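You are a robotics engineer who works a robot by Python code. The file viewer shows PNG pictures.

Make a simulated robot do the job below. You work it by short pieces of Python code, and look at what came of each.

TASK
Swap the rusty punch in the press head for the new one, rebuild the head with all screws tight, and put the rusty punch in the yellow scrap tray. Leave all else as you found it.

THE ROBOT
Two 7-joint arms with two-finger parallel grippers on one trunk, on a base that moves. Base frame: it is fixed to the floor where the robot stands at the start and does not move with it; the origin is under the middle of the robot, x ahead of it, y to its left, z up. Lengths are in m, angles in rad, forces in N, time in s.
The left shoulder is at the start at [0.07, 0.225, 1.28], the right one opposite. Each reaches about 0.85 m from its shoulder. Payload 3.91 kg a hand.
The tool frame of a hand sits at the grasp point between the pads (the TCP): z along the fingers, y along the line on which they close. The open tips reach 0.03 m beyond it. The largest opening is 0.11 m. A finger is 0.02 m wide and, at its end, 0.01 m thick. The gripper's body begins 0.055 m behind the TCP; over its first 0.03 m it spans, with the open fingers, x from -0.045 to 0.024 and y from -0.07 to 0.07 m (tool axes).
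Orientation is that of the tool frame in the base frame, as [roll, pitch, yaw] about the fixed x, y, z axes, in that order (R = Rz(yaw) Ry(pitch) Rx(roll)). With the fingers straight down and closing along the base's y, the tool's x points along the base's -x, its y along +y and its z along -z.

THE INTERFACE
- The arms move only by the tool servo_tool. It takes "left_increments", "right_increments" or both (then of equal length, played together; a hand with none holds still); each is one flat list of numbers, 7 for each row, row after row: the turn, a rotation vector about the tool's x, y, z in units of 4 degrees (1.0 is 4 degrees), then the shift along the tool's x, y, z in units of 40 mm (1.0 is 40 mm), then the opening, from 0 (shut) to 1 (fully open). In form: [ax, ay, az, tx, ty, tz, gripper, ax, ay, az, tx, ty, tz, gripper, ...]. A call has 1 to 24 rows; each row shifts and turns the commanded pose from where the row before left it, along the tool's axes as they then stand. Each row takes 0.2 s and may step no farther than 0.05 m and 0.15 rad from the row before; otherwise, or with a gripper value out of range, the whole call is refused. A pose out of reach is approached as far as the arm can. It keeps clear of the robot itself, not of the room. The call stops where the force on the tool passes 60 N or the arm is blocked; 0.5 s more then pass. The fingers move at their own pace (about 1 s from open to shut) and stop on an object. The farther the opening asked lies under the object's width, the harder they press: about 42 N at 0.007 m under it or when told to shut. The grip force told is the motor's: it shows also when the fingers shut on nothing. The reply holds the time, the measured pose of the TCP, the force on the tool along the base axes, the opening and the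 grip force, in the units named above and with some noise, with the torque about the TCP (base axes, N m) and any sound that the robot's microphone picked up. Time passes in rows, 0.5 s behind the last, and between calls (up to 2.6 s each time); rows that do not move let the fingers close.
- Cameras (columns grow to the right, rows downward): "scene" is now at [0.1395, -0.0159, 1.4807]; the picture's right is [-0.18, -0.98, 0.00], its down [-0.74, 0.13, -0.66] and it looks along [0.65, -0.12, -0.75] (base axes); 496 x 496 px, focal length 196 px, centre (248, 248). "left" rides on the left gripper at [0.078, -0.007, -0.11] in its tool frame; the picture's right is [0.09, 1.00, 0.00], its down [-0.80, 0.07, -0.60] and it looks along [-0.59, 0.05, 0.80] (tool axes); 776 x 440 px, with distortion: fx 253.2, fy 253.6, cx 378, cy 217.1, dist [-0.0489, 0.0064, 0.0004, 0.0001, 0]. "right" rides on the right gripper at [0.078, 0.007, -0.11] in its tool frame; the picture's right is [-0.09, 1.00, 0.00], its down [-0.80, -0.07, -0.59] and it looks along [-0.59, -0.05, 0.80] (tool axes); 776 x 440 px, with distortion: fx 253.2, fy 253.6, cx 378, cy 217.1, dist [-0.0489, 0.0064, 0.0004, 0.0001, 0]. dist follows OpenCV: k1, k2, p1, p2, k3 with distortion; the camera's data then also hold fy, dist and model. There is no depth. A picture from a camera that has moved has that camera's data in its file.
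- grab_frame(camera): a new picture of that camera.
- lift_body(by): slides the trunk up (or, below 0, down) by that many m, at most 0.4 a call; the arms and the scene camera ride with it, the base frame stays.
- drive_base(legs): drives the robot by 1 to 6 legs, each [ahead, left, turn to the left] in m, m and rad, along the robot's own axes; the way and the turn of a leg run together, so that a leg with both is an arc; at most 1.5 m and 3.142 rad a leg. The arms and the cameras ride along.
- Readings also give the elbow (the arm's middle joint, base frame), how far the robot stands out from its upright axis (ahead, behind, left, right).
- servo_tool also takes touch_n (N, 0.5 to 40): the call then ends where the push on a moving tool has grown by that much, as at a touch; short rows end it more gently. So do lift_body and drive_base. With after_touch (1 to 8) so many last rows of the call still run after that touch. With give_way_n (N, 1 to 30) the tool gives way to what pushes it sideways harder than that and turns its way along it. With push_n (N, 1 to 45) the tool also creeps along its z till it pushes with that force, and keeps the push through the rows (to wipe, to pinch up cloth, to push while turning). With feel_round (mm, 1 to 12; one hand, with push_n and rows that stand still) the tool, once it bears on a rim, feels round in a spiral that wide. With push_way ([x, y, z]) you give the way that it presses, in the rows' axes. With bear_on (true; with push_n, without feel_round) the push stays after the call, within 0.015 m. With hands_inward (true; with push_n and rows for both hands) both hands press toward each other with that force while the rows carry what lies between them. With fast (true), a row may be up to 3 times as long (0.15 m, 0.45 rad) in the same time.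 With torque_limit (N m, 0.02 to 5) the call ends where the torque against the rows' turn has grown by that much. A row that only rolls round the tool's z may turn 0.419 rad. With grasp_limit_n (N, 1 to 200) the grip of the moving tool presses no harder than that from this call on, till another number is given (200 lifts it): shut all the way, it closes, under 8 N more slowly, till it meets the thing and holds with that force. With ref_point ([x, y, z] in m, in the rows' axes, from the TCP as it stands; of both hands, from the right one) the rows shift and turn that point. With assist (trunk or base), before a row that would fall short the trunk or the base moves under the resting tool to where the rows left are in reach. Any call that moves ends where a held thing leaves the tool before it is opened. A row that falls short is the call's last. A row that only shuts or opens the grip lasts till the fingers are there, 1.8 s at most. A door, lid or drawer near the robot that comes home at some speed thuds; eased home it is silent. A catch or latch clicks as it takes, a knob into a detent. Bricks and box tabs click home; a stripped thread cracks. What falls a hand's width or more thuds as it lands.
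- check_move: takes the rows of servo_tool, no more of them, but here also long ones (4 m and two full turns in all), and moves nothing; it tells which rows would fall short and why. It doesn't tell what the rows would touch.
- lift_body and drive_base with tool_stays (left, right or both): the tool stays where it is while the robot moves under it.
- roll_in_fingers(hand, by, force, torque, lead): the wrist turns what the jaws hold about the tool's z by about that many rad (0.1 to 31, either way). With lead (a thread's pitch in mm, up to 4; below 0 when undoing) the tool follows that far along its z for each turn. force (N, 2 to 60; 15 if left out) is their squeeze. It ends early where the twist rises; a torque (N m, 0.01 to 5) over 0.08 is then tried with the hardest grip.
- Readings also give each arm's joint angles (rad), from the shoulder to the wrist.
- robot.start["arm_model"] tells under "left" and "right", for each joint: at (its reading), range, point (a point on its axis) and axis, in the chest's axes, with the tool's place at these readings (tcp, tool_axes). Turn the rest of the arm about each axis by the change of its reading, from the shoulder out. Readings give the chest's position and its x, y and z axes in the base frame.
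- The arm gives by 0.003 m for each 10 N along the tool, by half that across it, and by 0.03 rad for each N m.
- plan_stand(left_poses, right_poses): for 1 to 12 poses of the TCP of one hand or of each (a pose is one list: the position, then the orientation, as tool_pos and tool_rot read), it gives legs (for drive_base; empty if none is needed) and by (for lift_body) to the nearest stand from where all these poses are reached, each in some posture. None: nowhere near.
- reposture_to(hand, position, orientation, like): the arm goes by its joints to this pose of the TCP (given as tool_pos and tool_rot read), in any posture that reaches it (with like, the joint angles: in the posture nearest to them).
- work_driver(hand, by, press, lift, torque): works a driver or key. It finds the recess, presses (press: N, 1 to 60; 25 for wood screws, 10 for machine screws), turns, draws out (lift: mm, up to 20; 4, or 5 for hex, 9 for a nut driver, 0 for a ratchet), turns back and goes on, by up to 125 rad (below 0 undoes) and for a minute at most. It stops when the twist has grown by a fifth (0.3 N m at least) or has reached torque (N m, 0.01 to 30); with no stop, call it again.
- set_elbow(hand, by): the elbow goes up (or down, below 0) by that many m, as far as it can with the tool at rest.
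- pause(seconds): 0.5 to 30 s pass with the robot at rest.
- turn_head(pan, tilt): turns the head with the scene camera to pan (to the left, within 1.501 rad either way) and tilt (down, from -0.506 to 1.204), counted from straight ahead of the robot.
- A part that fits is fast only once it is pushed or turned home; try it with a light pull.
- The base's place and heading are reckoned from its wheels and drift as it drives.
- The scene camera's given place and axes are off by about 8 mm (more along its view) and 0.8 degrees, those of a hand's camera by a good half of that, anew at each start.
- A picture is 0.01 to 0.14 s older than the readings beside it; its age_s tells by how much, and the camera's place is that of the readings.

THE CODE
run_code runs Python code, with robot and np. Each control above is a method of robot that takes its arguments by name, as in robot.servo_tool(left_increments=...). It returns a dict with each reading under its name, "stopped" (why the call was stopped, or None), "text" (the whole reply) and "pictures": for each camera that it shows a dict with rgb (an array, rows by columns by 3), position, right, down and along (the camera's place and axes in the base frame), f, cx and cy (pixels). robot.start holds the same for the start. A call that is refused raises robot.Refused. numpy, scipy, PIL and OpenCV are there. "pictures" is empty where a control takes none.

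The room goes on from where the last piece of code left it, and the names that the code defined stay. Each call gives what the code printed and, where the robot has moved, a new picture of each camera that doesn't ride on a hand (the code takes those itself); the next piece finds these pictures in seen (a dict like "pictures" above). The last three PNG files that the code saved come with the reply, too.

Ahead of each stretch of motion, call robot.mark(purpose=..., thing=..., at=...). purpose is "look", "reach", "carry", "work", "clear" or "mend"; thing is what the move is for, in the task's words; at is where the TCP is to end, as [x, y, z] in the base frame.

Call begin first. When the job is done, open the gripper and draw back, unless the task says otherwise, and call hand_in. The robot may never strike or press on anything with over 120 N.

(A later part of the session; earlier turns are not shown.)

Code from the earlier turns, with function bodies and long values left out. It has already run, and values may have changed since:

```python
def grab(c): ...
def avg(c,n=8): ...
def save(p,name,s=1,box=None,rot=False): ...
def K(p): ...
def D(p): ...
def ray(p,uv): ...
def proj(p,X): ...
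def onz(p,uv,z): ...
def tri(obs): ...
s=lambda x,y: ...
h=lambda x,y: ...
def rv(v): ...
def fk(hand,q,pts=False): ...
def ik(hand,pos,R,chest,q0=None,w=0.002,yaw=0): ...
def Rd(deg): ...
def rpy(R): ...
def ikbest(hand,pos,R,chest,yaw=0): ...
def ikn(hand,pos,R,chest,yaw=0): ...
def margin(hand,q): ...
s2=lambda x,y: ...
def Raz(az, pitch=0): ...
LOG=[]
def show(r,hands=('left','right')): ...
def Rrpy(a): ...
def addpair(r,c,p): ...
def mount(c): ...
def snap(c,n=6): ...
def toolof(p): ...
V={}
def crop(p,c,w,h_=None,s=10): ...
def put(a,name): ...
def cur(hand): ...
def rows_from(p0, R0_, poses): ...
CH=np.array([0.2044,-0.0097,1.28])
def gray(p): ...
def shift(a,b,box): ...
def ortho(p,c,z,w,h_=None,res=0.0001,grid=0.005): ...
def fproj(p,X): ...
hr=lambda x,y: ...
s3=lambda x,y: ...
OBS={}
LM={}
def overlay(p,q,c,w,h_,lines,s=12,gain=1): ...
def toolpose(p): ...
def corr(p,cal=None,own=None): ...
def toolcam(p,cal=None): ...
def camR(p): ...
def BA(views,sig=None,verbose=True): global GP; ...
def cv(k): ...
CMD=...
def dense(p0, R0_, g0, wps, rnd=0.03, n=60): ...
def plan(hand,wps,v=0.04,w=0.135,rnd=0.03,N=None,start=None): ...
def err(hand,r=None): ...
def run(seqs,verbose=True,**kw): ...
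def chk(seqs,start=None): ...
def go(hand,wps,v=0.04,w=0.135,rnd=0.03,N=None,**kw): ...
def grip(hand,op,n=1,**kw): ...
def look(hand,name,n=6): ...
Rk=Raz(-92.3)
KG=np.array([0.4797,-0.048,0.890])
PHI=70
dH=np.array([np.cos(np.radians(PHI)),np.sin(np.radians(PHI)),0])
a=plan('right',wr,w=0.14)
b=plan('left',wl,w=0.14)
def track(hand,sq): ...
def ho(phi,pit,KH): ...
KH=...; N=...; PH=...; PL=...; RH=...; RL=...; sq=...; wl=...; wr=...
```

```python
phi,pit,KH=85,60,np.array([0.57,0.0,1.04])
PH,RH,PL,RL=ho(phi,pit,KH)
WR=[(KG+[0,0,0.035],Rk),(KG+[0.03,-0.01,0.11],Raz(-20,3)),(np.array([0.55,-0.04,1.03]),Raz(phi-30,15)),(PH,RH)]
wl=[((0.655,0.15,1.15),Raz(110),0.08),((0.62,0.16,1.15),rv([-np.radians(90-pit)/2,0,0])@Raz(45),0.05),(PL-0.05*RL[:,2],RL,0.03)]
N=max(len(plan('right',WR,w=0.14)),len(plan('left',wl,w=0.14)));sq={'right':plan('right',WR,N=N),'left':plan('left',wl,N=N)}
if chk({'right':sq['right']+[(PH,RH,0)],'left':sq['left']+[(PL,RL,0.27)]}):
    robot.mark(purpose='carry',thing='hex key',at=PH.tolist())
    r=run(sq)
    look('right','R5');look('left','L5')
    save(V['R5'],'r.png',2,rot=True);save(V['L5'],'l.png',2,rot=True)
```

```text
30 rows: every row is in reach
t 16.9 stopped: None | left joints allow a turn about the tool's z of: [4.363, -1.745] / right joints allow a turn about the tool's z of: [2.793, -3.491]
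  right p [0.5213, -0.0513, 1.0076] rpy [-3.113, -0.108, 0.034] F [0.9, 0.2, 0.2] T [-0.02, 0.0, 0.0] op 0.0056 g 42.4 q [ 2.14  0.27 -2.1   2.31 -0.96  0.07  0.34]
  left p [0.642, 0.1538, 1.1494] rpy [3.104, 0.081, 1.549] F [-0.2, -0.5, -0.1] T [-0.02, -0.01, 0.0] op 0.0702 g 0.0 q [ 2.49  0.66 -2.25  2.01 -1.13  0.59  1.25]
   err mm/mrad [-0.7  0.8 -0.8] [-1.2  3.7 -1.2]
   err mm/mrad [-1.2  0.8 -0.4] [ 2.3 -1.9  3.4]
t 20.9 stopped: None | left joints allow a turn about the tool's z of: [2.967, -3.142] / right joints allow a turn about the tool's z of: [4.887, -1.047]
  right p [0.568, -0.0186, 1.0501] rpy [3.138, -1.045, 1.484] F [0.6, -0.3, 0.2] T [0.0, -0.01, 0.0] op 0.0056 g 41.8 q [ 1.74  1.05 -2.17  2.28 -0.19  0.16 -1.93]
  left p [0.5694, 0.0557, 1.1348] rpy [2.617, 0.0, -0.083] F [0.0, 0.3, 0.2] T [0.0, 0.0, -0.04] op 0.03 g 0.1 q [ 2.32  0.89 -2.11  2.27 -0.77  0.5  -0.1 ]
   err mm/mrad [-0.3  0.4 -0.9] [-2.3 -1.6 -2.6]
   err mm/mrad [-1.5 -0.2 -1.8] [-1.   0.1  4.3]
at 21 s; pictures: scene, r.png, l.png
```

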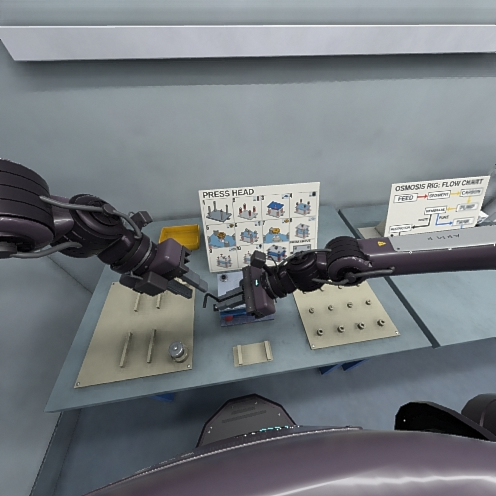

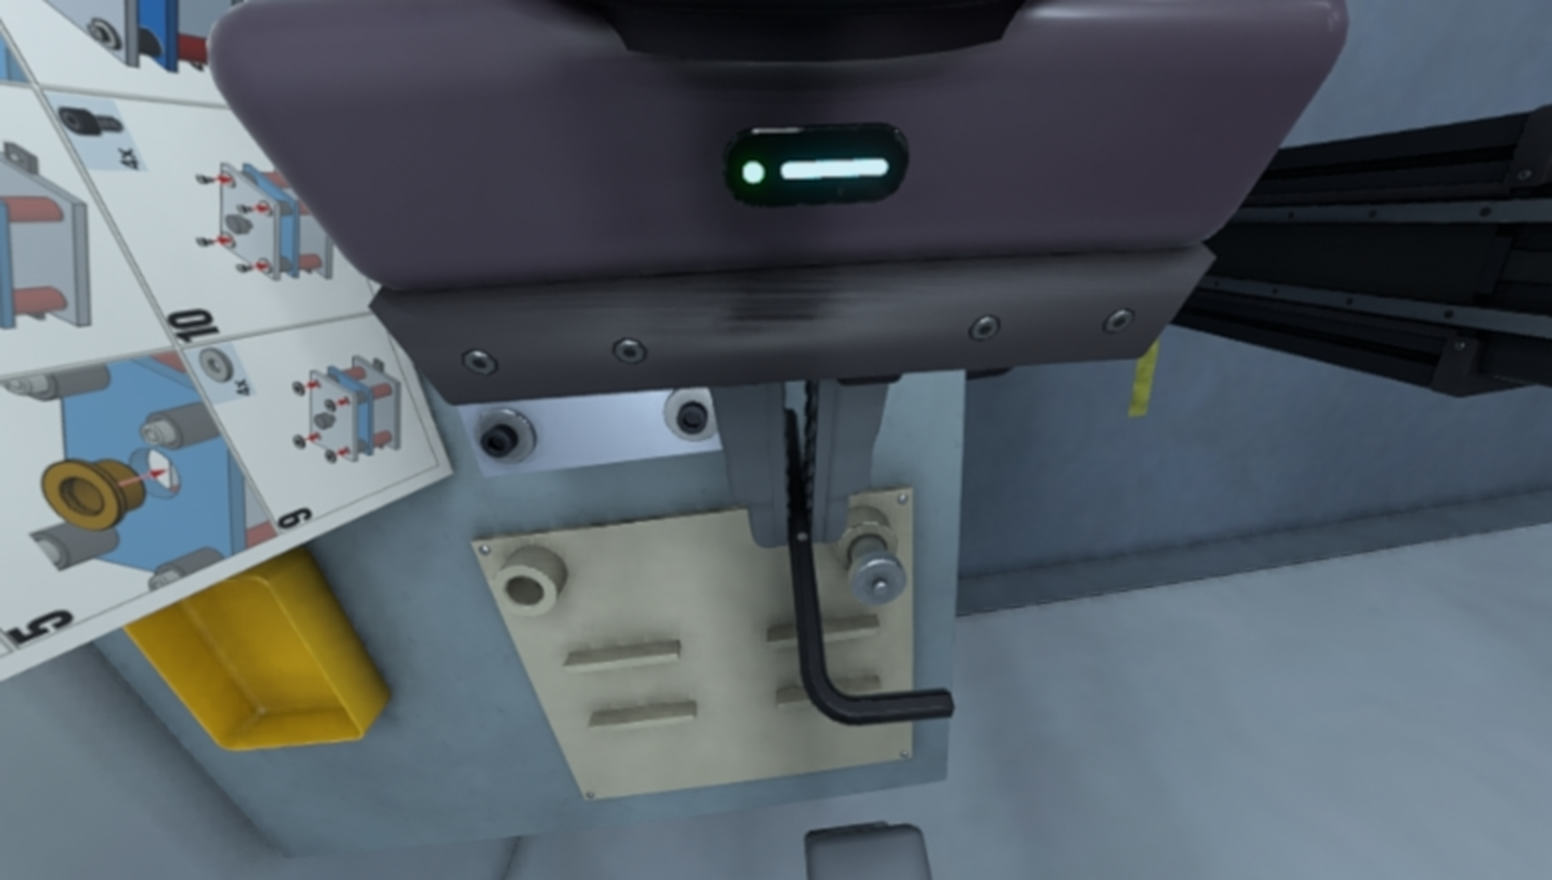

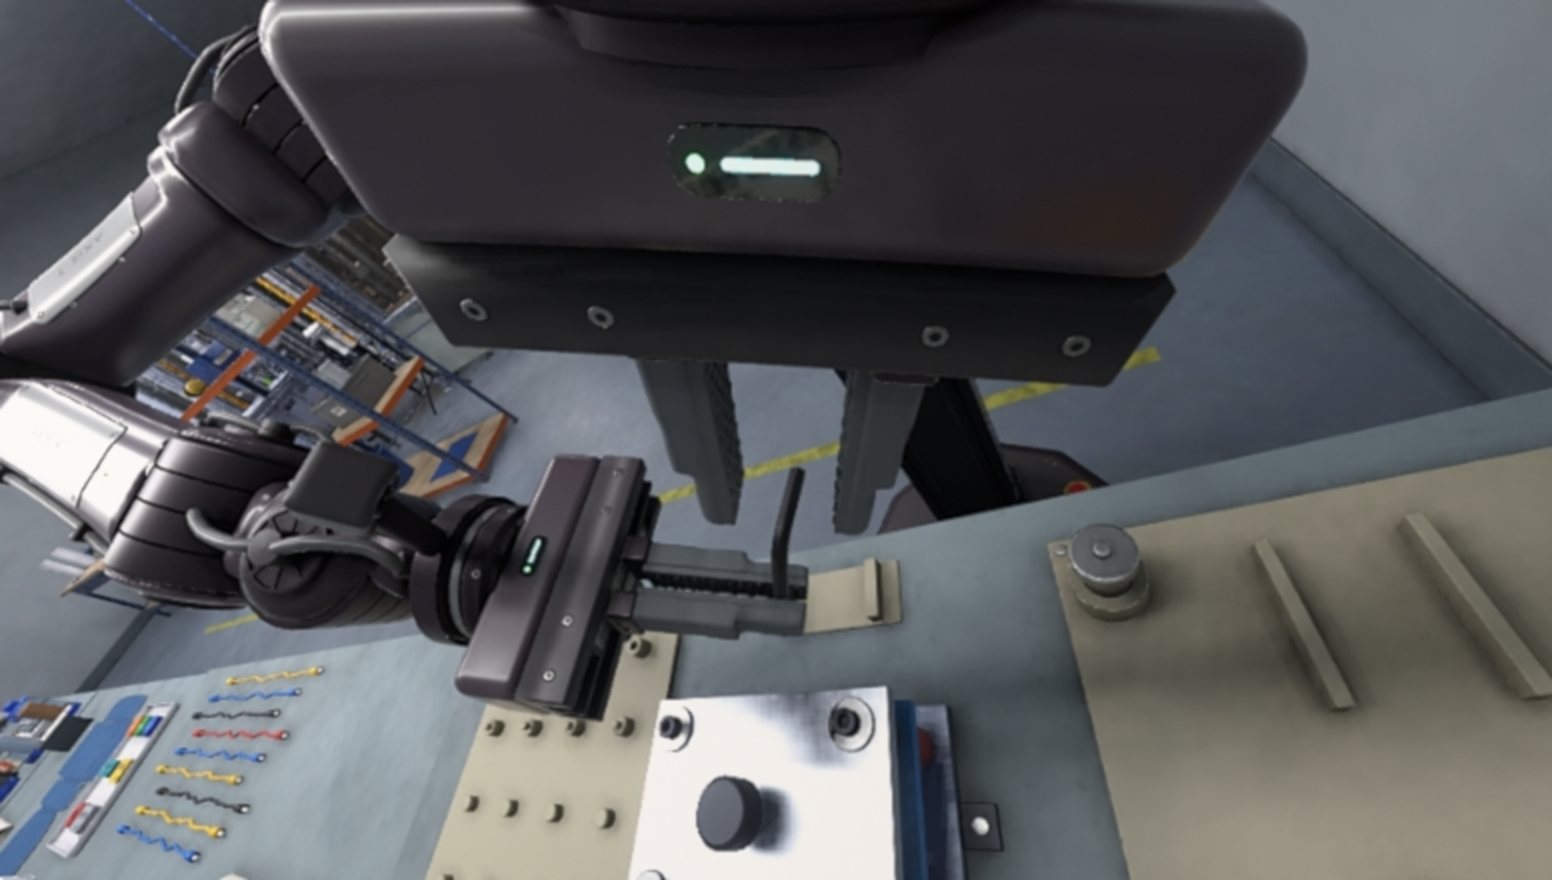

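```python
def keyline(o,ex,ey,L=0.0922,S_=0.0315,rb=0.009):
    # o: tip of the long arm, ex: toward the bend, ey: along the short arm
    pts=[o]+[o+ex*(L-rb+rb*np.sin(a))+ey*(rb-rb*np.cos(a)) for a in np.linspace(0,np.pi/2,6)]+[o+ex*L+ey*S_]
    return np.array(pts)
tp,tR=V['R5']['tool']
ims=[]
ls=[]
for ang in (0,30,-30):
    a=np.radians(ang);ls.append(keyline(tp+tR@[-0.0325,0,0.022],tR[:,0],tR@[0,-np.cos(a),np.sin(a)]))
for k,w in (('R5',120),('L5',80)):
    q=cv(k);c=fproj(q,ls[0][3]);ims.append(overlay(V[k],q,c+[0,0],w,w,ls,s=840/w,gain=1.8))
put(np.hstack(ims),'a.png')
lp,lR=V['L5']['tool'];print((ls[0][[0,3,-1]]-lp)@lR)
print(toolpose(V['L5'])[2],toolpose(V['R5'])[2])
```

```text
[[ 0.0044 -0.0001  0.1443]
 [ 0.0031 -0.0003  0.0558]
 [-0.0266 -0.0006  0.0519]]
[ 0.0011 -0.0002  0.0014] [ 0.0006 -0.0014 -0.0007]
at 21 s; pictures: a.png
```

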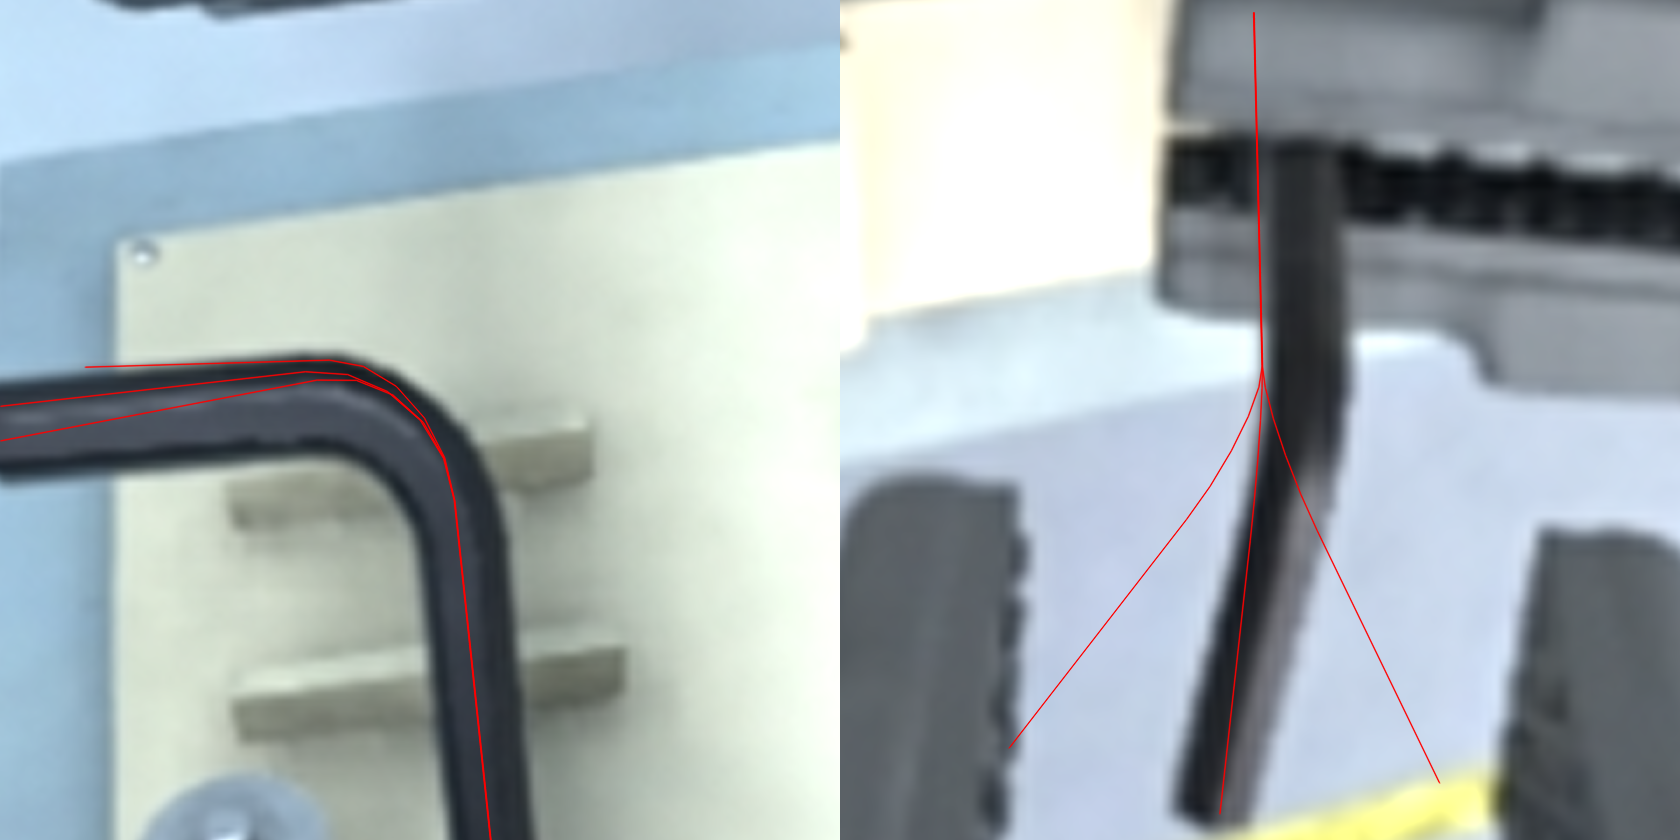

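```python
p0,R0_=CMD['left']
keyax=p0+R0_@[0.0035,0.0032,0.052]
RL2=R0_@rv([0,0,np.radians(6)]);PL2=keyax-0.004*RL2[:,0]
robot.mark(purpose='reach',thing='hex key',at=PL2.tolist())
r=go('left',[(PL2,RL2,0.022)],v=0.02)
look('right','R6');look('left','L6')
save(V['R6'],'r.png',5,(250,20,500,260),rot=True);save(V['L6'],'l.png',5,(250,60,500,280),rot=True)
```

```text
5 rows: every row is in reach
t 22.3 stopped: None | left joints allow a turn about the tool's z of: [2.967, -3.316]
  left p [0.5672, 0.0268, 1.0919] rpy [2.62, -0.052, -0.172] F [0.4, -0.6, -0.5] T [0.0, 0.01, -0.01] op 0.0229 g 0.0 q [ 2.19  0.78 -2.12  2.26 -0.68  0.35 -0.18]
   err mm/mrad [-0.7 -0.8 -1. ] [-0.3  0.3  6. ]
at 22 s; pictures: scene, r.png, l.png
```

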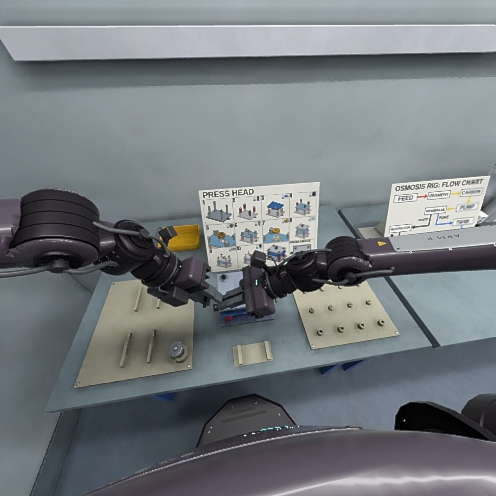

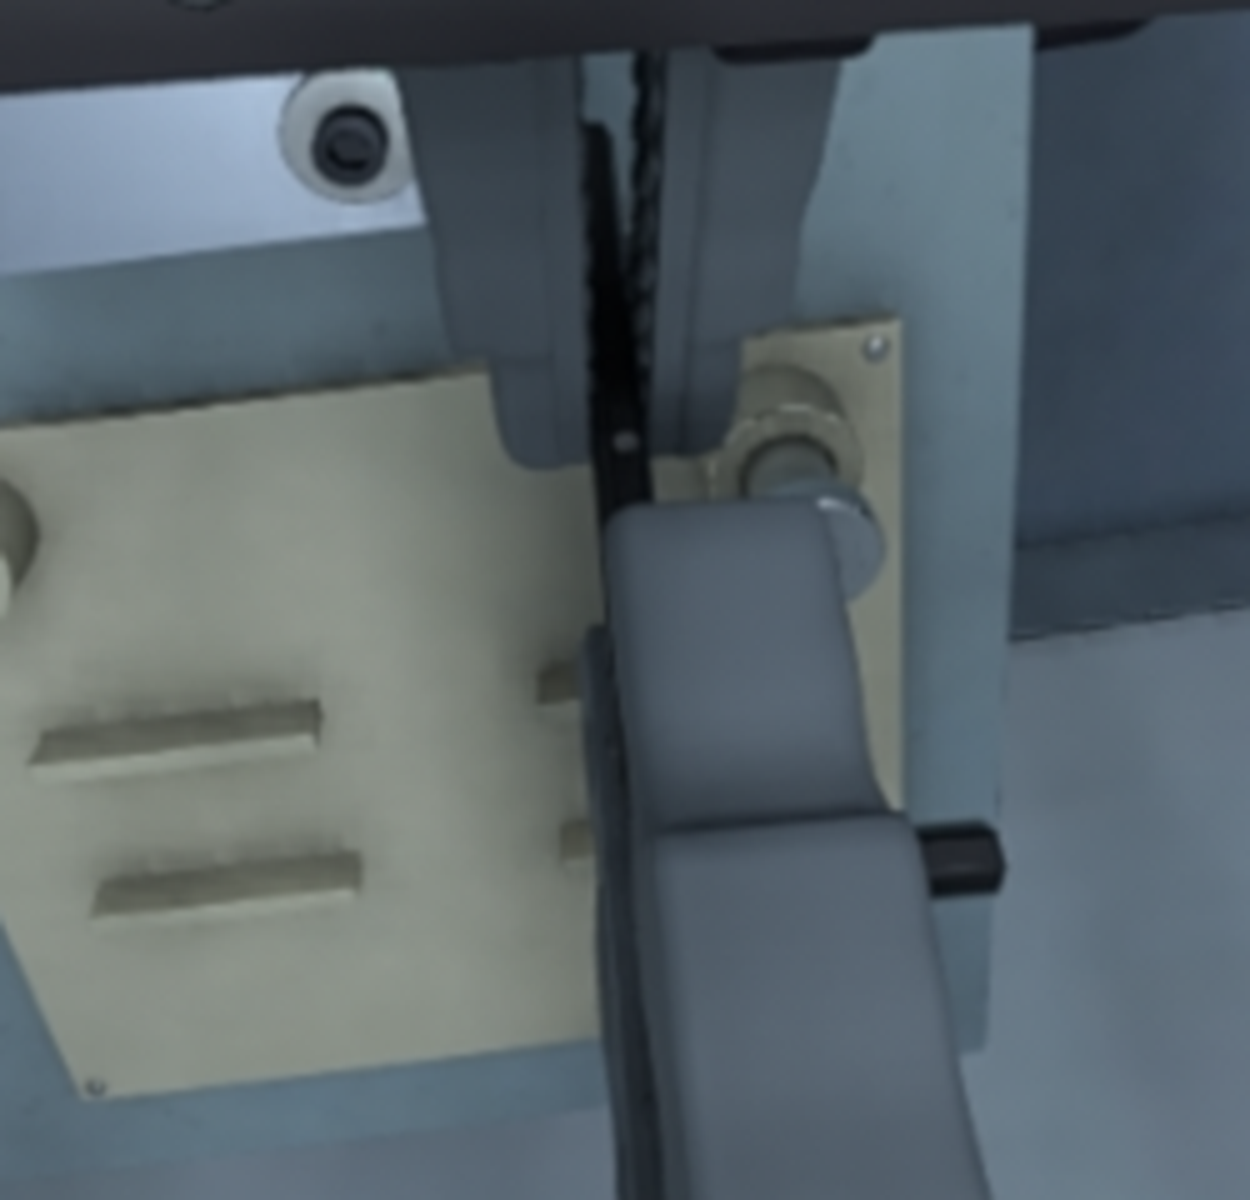

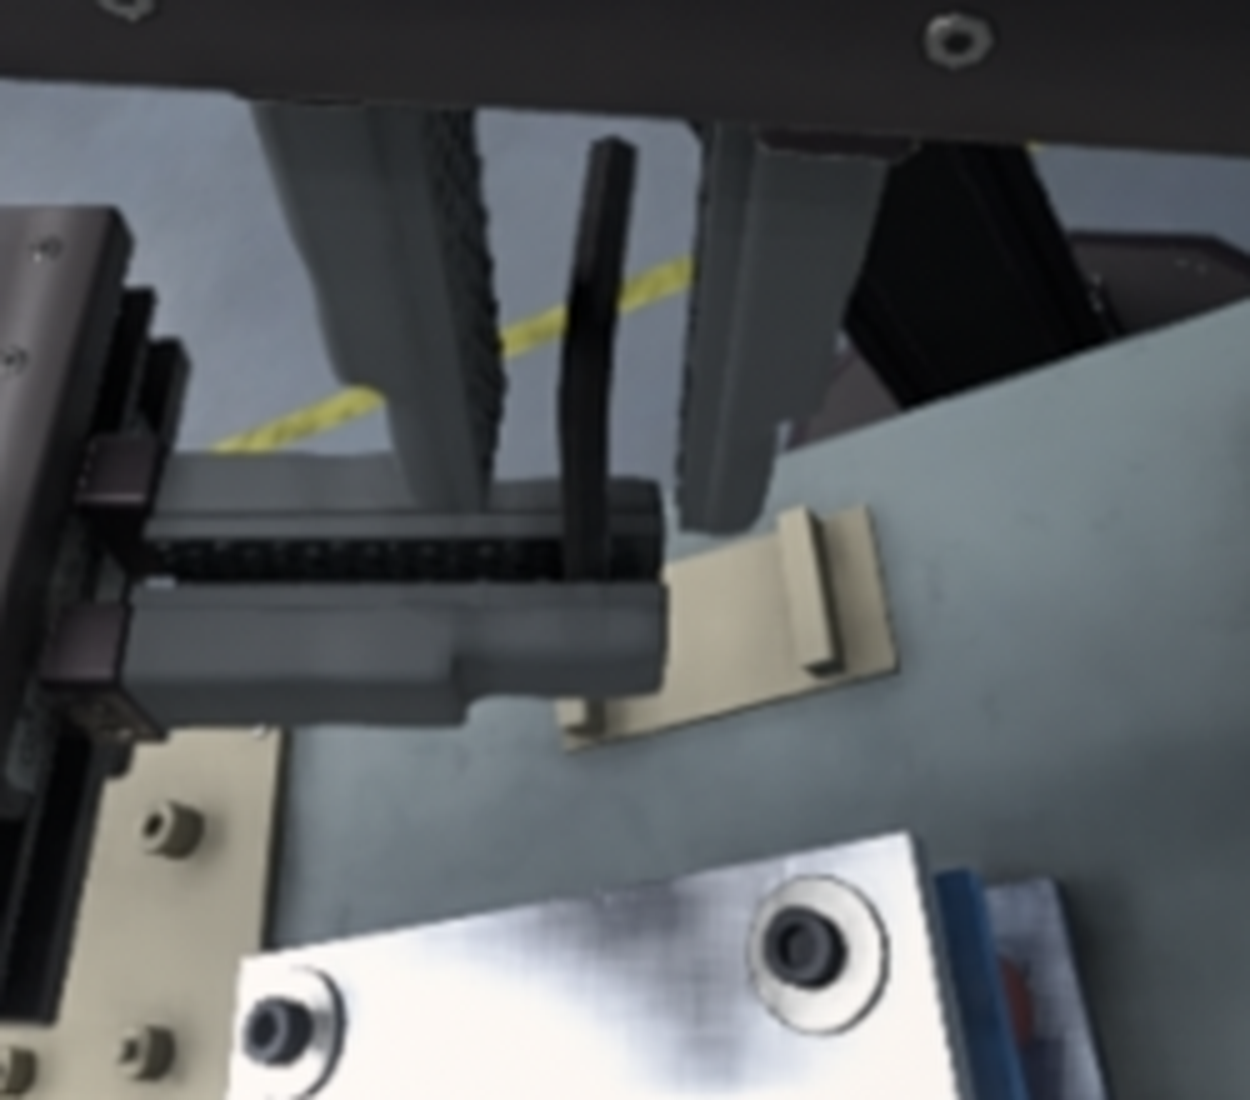

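```python
r=grip('left',0.0);show(r,['right'])
HO=dict(L=CMD['left'],R=CMD['right'])
look('left','L7');look('right','R7')
if 0.003<r['left_opening']<0.007:
    robot.mark(purpose='clear',thing='hex key',at=CMD['right'][0].tolist())
    r=grip('right',0.03);show(r,['left'])
    look('right','R8');look('left','L8')
    save(V['R8'],'r.png',5,(250,20,500,260),rot=True);save(V['L8'],'l.png',5,(250,60,500,280),rot=True)
```

```text
t 23.0 stopped: None | left joints allow a turn about the tool's z of: [2.967, -3.316]
  left p [0.5675, 0.0268, 1.0922] rpy [2.619, -0.053, -0.174] F [0.4, 0.6, 0.4] T [-0.02, -0.04, 0.0] op 0.0052 g 41.7 q [ 2.19  0.78 -2.12  2.26 -0.68  0.36 -0.18]
   err mm/mrad [-0.4 -0.8 -0.7] [-1.5 -0.5  4. ]
t 23.0 stopped: None | left joints allow a turn about the tool's z of: [2.967, -3.316]
  right p [0.568, -0.0189, 1.0502] rpy [3.14, -1.046, 1.482] F [-0.3, 0.2, -0.1] T [0.02, 0.01, 0.02] op 0.0056 g 42.0 q [ 1.74  1.05 -2.17  2.28 -0.19  0.16 -1.93]
t 24.0 stopped: None | right joints allow a turn about the tool's z of: [5.061, -1.047]
  right p [0.5677, -0.0189, 1.0507] rpy [-3.141, -1.046, 1.481] F [0.6, -0.5, -0.4] T [0.02, 0.01, 0.02] op 0.0295 g 0.1 q [ 1.74  1.05 -2.17  2.28 -0.19  0.16 -1.93]
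   err mm/mrad [-0.6  0.1 -0.3] [-1.2  0.4 -2. ]
t 24.0 stopped: None | right joints allow a turn about the tool's z of: [5.061, -1.047]
  left p [0.5676, 0.0267, 1.0922] rpy [2.619, -0.051, -0.173] F [-0.4, -0.6, 0.4] T [0.01, 0.03, 0.0] op 0.0052 g 41.1 q [ 2.19  0.78 -2.12  2.26 -0.68  0.35 -0.18]
at 24 s; pictures: scene, r.png, l.png
```

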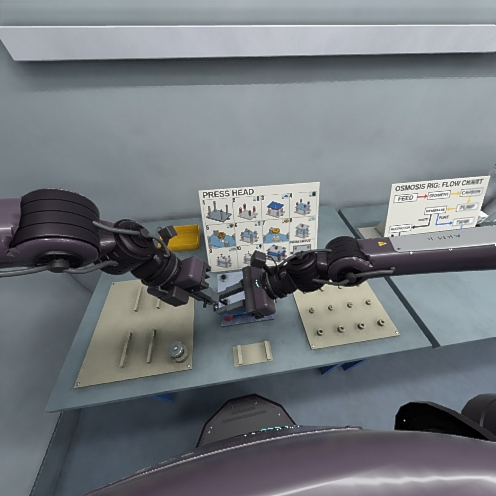

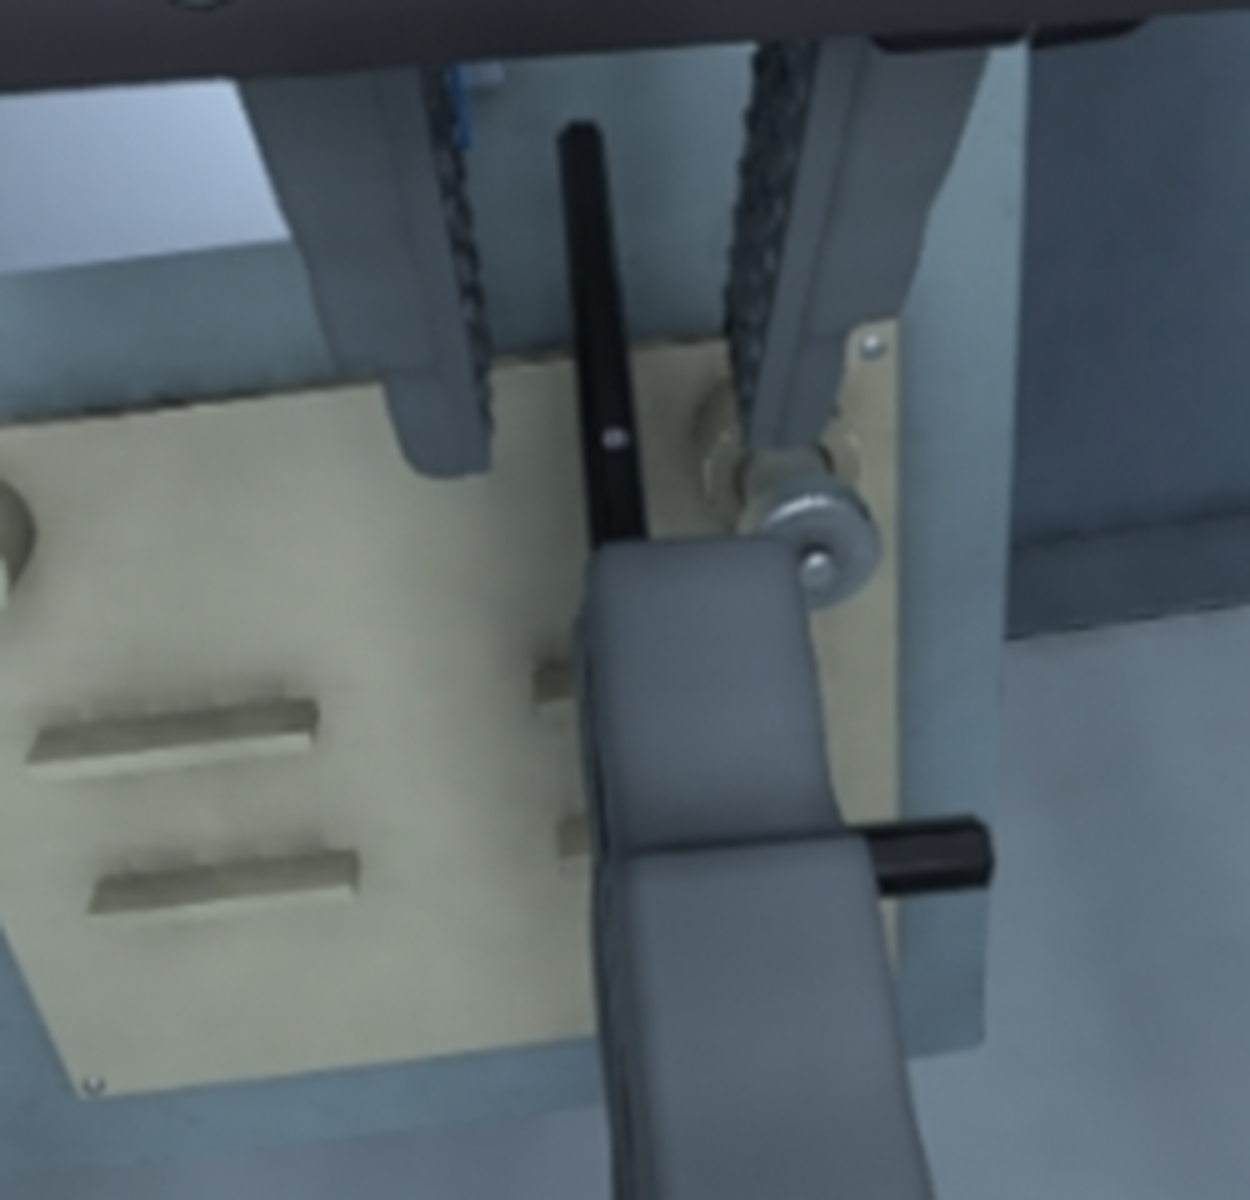

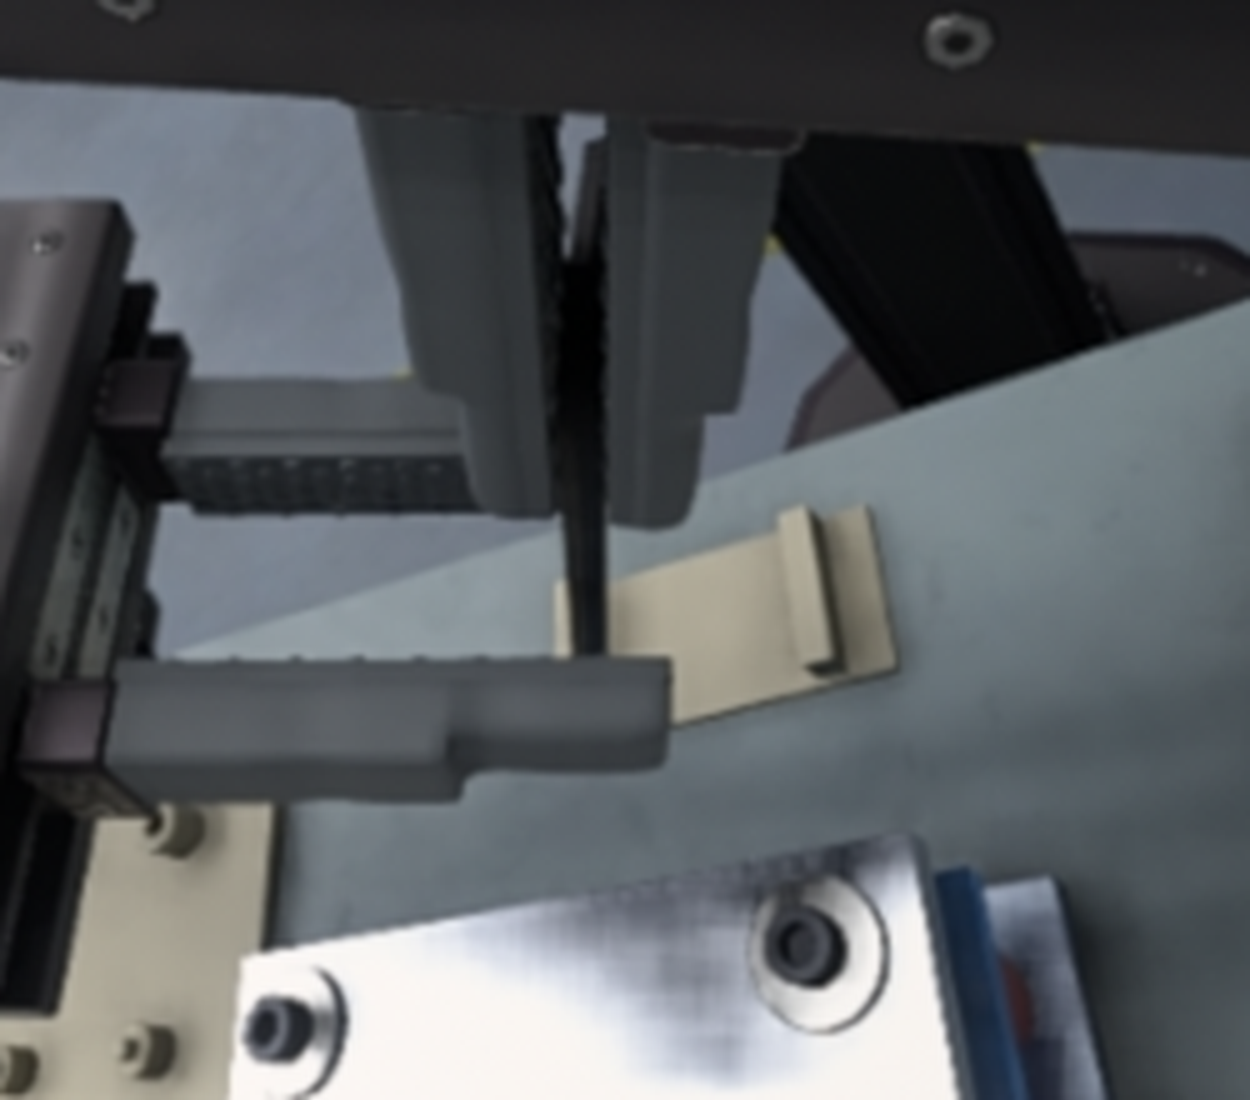

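```python
TIP=np.array([0.004,0,0.094])
def keypose(xy,z,az):
    R=Raz(az);return np.array([xy[0],xy[1],z])-R@TIP,R
RW=(np.array([0.58,-0.36,1.04]),Raz(0))
wr=[(PH-0.05*RH[:,2],RH),((0.58,-0.2,1.08),Raz(55,28)),RW]
a=plan('right',wr)
pl,Rl=keypose(LM['sNL'],0.9635+0.014,0)
b=[(*CMD['left'],0)]*4+plan('left',[(pl+[0,0,0.02],Rl),(pl,)],N=len(a)-4)
sq={'right':a,'left':b}
if chk(sq):
    robot.mark(purpose='carry',thing='hex key to the near left screw',at=pl.tolist())
    r=run(sq)
    look('right','R9');look('left','L9')
    save(V['R9'],'r.png',2,rot=True);save(V['L9'],'l.png',2,rot=True)
```

```text
17 rows: every row is in reach
t 28.6 stopped: None | left joints allow a turn about the tool's z of: [3.491, -2.967] / right joints allow a turn about the tool's z of: [3.84, -2.094]
  right p [0.58, -0.3613, 1.0392] rpy [-3.14, -0.004, -0.004] F [0.3, 0.0, -0.2] T [-0.02, 0.03, -0.02] op 0.0295 g 0.1 q [ 2.24  1.35 -2.25  2.11 -1.48  0.1  -0.85]
  left p [0.6048, -0.0079, 1.0715] rpy [-3.141, 0.004, 0.0] F [0.6, -0.3, -0.3] T [-0.01, -0.01, 0.03] op 0.0051 g 42.3 q [ 2.22  0.17 -2.09  1.91 -0.99  0.47  0.15]
   err mm/mrad [ 0.  -1.3 -0.8] [ 1.6 -4.  -4. ]
   err mm/mrad [-0.7 -1.  -0. ] [ 0.6  4.  -0. ]
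at 29 s; pictures: scene, r.png, l.png
```

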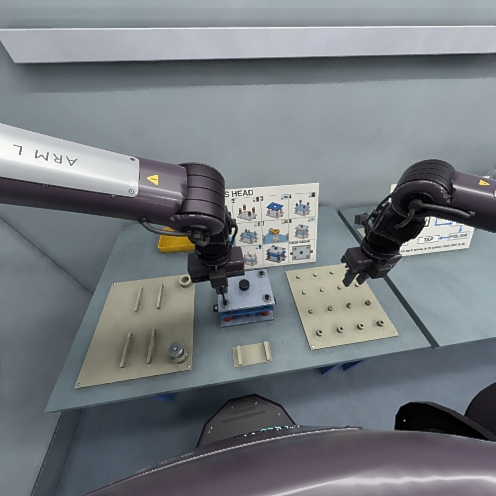

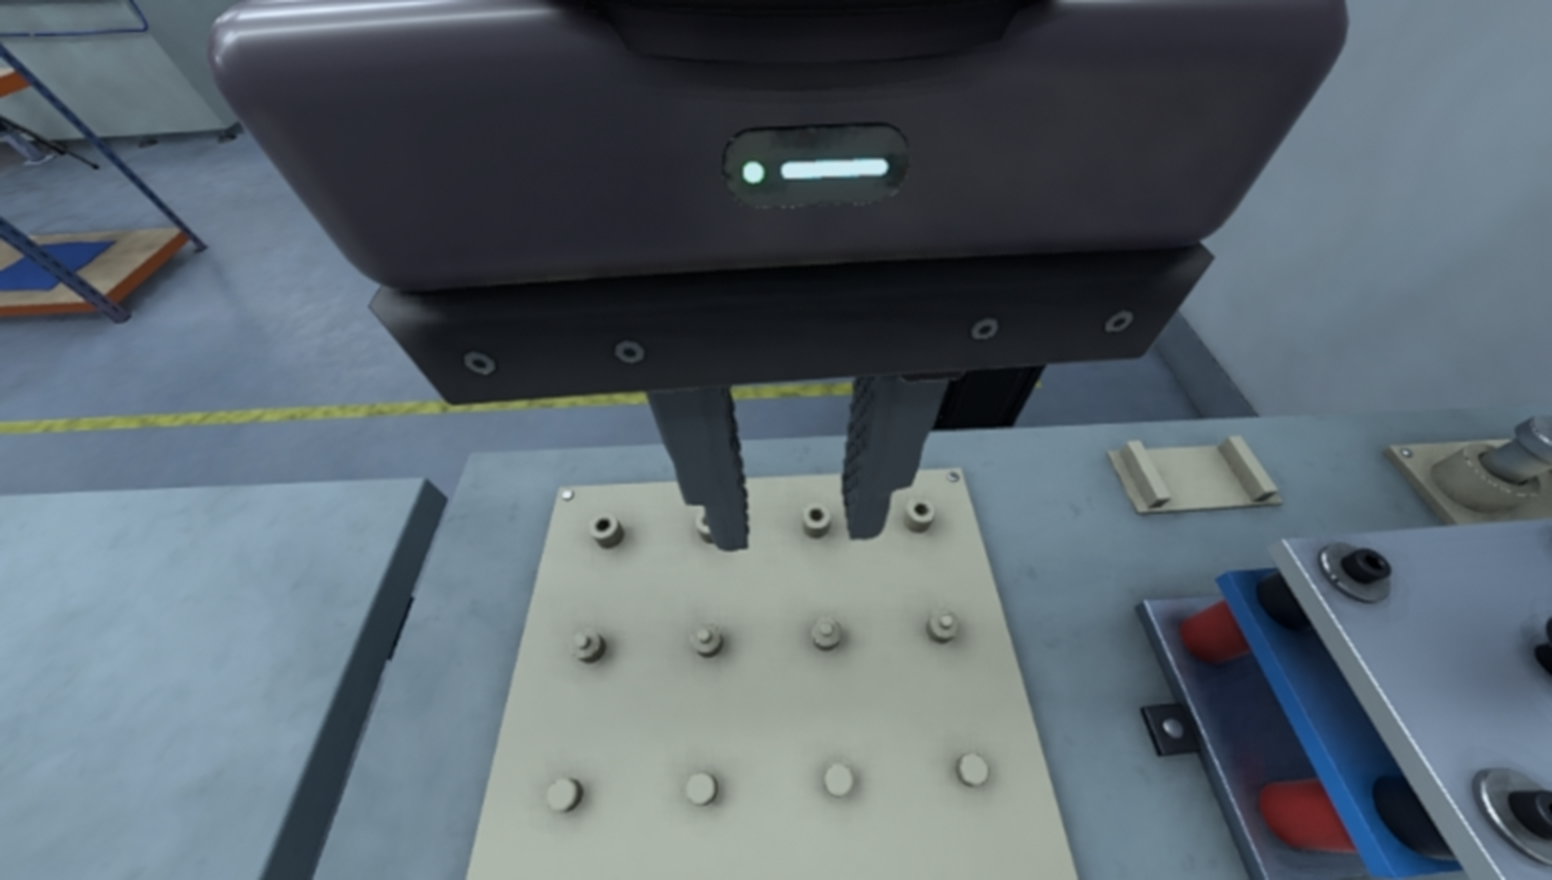

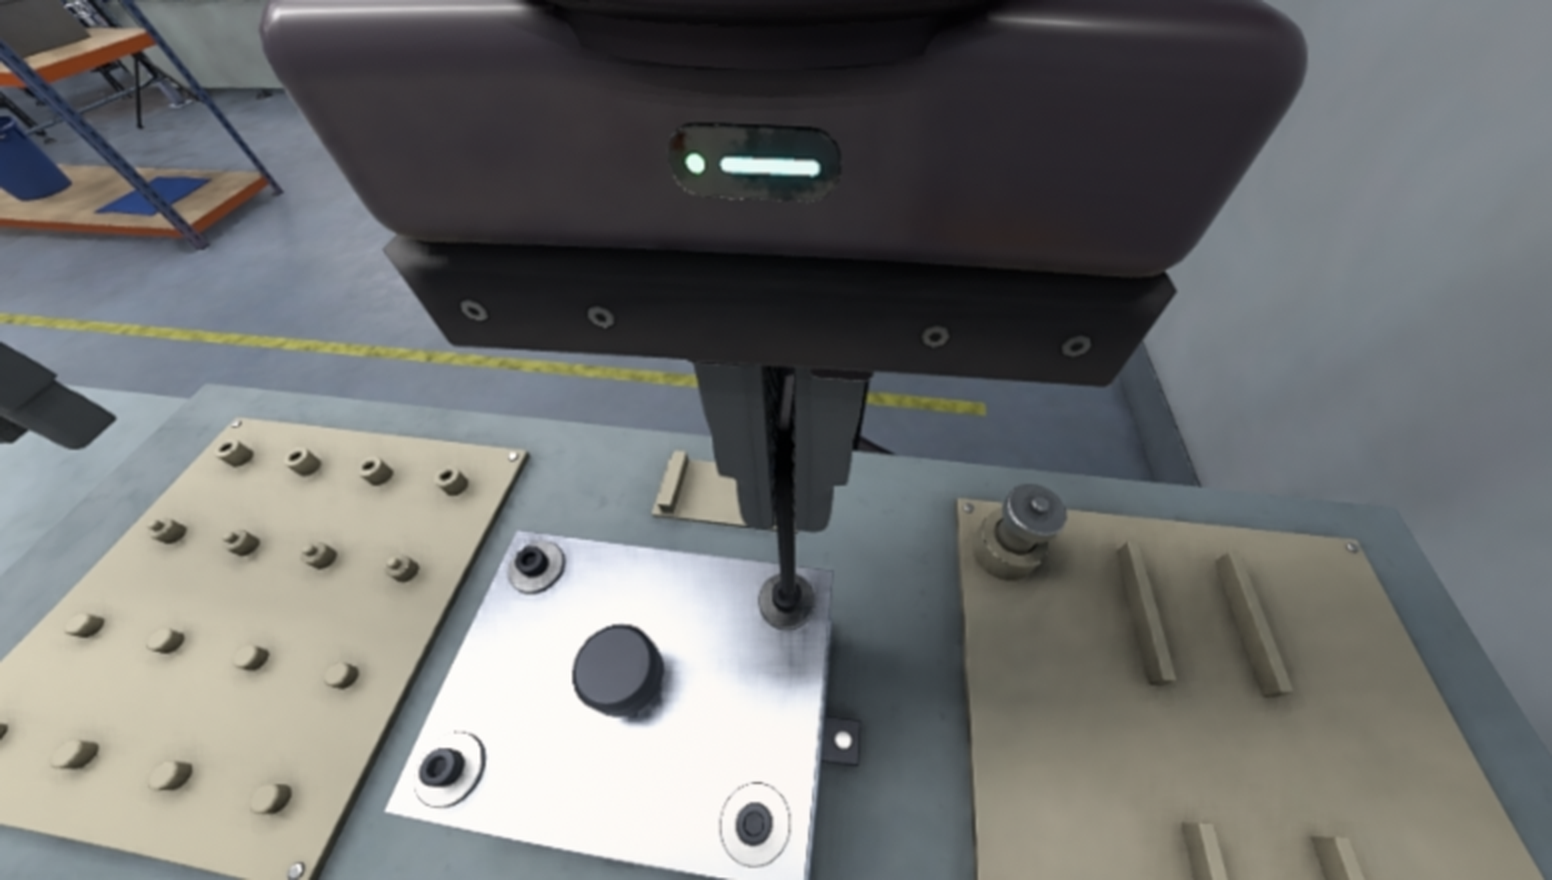

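```python
OBS['L9']={k:hr(*v) for k,v in dict(sNR=(527,557),sFR=(437,768),sFL=(755,825),cNR=(518,531),cNL=(832,570),cFR=(386,811),tabL=(843,740),lNR=(967,508),lNL=(1352,547),rNL=(513,456),rNR=(237,424),rFL=(295,871),h1=(446,477),h2=(369,466),h3=(295,456),h4=(227,447),p31=(337,675),p32=(246,657),p41=(265,799),p42=(164,777),pin=(1041,503)).items()}
OBS['R9']={k:hr(*v) for k,v in dict(sNR=(1374,563),cNR=(1283,540),tabR=(1172,728),rNL=(952,477),rNR=(567,495),lNR=(1406,453),h1=(921,510),h2=(816,514),h4=(603,525),p31=(974,769),p32=(839,779)).items()}
OBS['R5']={k:hr(*v) for k,v in dict(sFL=(494,441),sNL=(691,417),lFR=(485,549),lNR=(903,498),lNL=(905,754),lFL=(589,795),cup=(525,590),pin=(880,586)).items()}
OBS['L5']={k:hr(*v) for k,v in dict(sNL=(842,720),sNR=(668,727),cNL=(888,686),cNR=(661,700),tabL=(980,826),lNR=(1060,550),pin=(1101,547)).items()}
BA(list(OBS))
q=cv('L9');tq=toolcam(V['L9'])
c=fproj(tq,TIP)
a=overlay(V['L9'],tq,c,50,50,[[TIP,TIP-[0,0,0.06]]],s=16,gain=2.5)
q8=cv('R8');lp,lR=V['L8']['tool'];X=[lp+lR@TIP,lp+lR@(TIP-[0,0,0.06])]
b=overlay(V['R8'],q8,fproj(q8,X[0])+[0,-15],50,50,[X],s=16,gain=2.5)
put(np.hstack([a,b]),'a.png');print(c)
```

```text
left [-2.1 -0.5 -3.9 10.6 -1.3 -0.5] sd [0.2 0.3 0.4 1.2 1.  0.9]
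right [ 0.   1.9  0.7 -2.3  0.5  4.4] sd [0.2 0.3 0.4 1.1 0.9 0.9]
scene [-0.8  0.9 15.9  6.6  2.9  2.8] sd [1.6 2.3 1.2 3.6 2.2 1.6]
base [ 0.001  -0.0013  0.0021] grip [ 0.0097  0.0298  0.0233  0.0451  0.0247 -0.0634]
{'fleft': [[0.2, -0.1], [0.6, -0.1], [0.2, -0.2], [-0.2, -0.1]], 'gleft': [[-0.2, 0.4], [-0.1, 0.3], [0.1, 0.1], [-0.1, -0.2]], 'fright': [[-0.0, 0.0], [0.2, 0.1], [0.3, 0.8], [-0.3, 0.1]], 'gright': [[-0.2, -0.0], [0.2, -0.1], [-0.0, -0.3], [-0.3, -0.1]]}
L1 rms 0.31 own [-0.4 -0.8  0.4 -0.2  0.2  0.4] []
R1 rms 0.34 own [-0.3  0.6  0.4 -0.1  0.6  0.5] [('rFL', array([1.1, 0.2])), ('sFR', array([-0.1,  0.9]))]
R2 rms 0.28 own [-0.6 -0.1  0.1 -1.5  0.1 -0.1] []
S1 rms 0.31 own [ 0.1 -0.  -0.2 -0.2 -0.  -0. ] []
L0 rms 0.34 own [ 0.2 -0.2  0.8 -0.6 -0.7  0. ] []
R0 rms 0.29 own [-0.1  0.1  0.9  0.3 -0.6  0.4] []
S0 rms 0.3 own [-0.1  0.   0.1  0.2 -0.  -0.1] []
L9 rms 0.39 own [ 0.2 -0.2 -1.2  1.2  1.1  0. ] [('sNR', array([-1.1, -0.8]))]
R9 rms 0.25 own [ 0.5  0.2 -0.8  0.9 -1.5 -0.6] []
R5 rms 0.39 own [-0.2  0.  -0.2 -0.7 -0.8  0.2] []
L5 rms 0.4 own [ 0.9  0.1 -0.6  0.3 -1.4  0.1] [('sNL', array([-1.2, -0.2]))]
cFR [ 0.704  -0.1521  0.9533] [0.4 0.5 0.8]
cNL [0.5917 0.0125 0.9551] [0.4 0.4 0.8]
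cNR [ 0.5853 -0.1469  0.9548] [0.3 0.4 0.6]
cup [0.7645 0.1243 0.8826] [0.9 0.8 1.3]
h1 [ 0.5097 -0.2742  0.869 ] [0.5 0.5 0.9]
h2 [ 0.5068 -0.3403  0.8694] [0.5 0.6 0.9]
h3 [ 0.5048 -0.4047  0.8719] [0.6 1.  1.4]
h4 [ 0.5017 -0.4724  0.8697] [0.6 0.9 1.1]
lFL [0.8066 0.3832 0.8593] [1.4 2.  1.7]
lFR [0.7965 0.1022 0.8564] [1.1 0.8 1.5]
lNL [0.5049 0.3953 0.8586] [0.7 1.3 1.2]
lNR [0.4936 0.1135 0.8563] [0.5 0.5 0.9]
mark [ 0.4789 -0.0632  0.8732] [0.5 0.5 1. ]
p31 [ 0.6498 -0.2799  0.863 ] [0.4 0.5 0.8]
p32 [ 0.647  -0.3459  0.8626] [0.5 0.6 0.9]
p41 [ 0.7143 -0.2826  0.863 ] [0.6 0.9 1.2]
p42 [ 0.7122 -0.3489  0.862 ] [0.6 1.1 1.3]
pin [0.5261 0.1345 0.9225] [0.4 0.5 0.8]
rFL [ 0.7414 -0.2488  0.8592] [0.6 0.7 1.1]
rFR [ 0.7306 -0.5137  0.8592] [1.6 2.3 2.2]
rNL [ 0.4794 -0.2413  0.8566] [0.5 0.5 1. ]
rNR [ 0.4689 -0.5054  0.8556] [0.7 0.9 1.2]
sFL [ 0.6925 -0.0112  0.9661] [0.4 0.4 0.8]
sFR [ 0.6877 -0.1315  0.9656] [0.4 0.4 0.7]
sNL [ 0.6083 -0.0081  0.9662] [0.3 0.4 0.8]
sNR [ 0.6035 -0.1277  0.9663] [0.3 0.4 0.6]
tabL [0.6518 0.0268 0.8574] [0.4 0.4 1.3]
tabR [ 0.6442 -0.1665  0.8546] [0.5 0.5 1. ]
[381.5461 146.4123]
at 29 s; pictures: a.png
```

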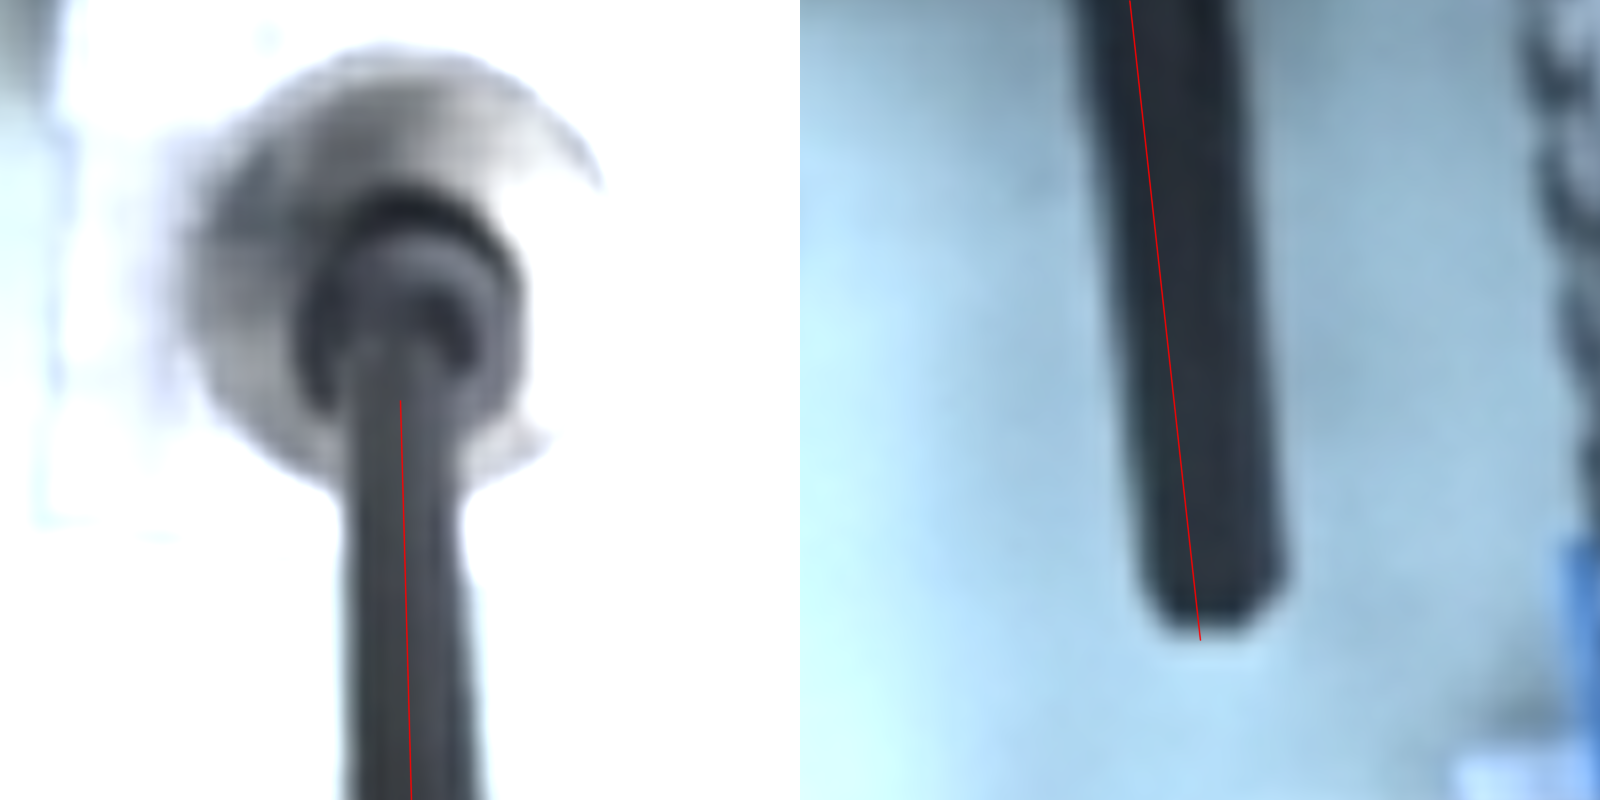

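```python
TIP=np.array([0.005,0,0.092]);ZH=0.966
pl,Rl=keypose(LM['sNL'],ZH+0.006,0)
d=pl-cur('left')[0];print(d)
CMD['left']=(np.array(V['L9']['tool'][0]),CMD['left'][1])
robot.mark(purpose='work',thing='near left screw',at=pl.tolist())
r=go('left',[(pl,Rl)],N=2)
r=robot.work_driver(hand='left',by=-2.0,press=10,lift=5,torque=3.0);show(r,['left'])
CMD['left']=cur('left')
look('left','L10');save(V['L10'],'l.png',6,(290,70,470,250),rot=True)
```

```text
[-0.0015 -0.0002 -0.0075]
2 rows: every row is in reach
t 29.3 stopped: None | left joints allow a turn about the tool's z of: [3.491, -2.967]
  left p [0.603, -0.0065, 1.063] rpy [-3.141, 0.004, 0.0] F [-0.1, -0.1, -0.7] T [-0.01, -0.02, -0.01] op 0.0051 g 42.4 q [ 2.2   0.16 -2.09  1.92 -0.98  0.45  0.16]
   err mm/mrad [-0.3  1.6 -1. ] [ 0.6  4.  -0. ]
t 48.0 stopped: None | turned: -1.972
  left p [0.6053, -0.0084, 1.058] rpy [3.101, 0.067, 1.972] F [-1.2, 0.7, 1.2] T [-0.01, 0.08, -0.02] op 0.0051 g 42.0 q [ 1.92  0.29 -1.81  1.92 -1.28  0.19  2.03]
at 48 s; pictures: scene, l.png
```

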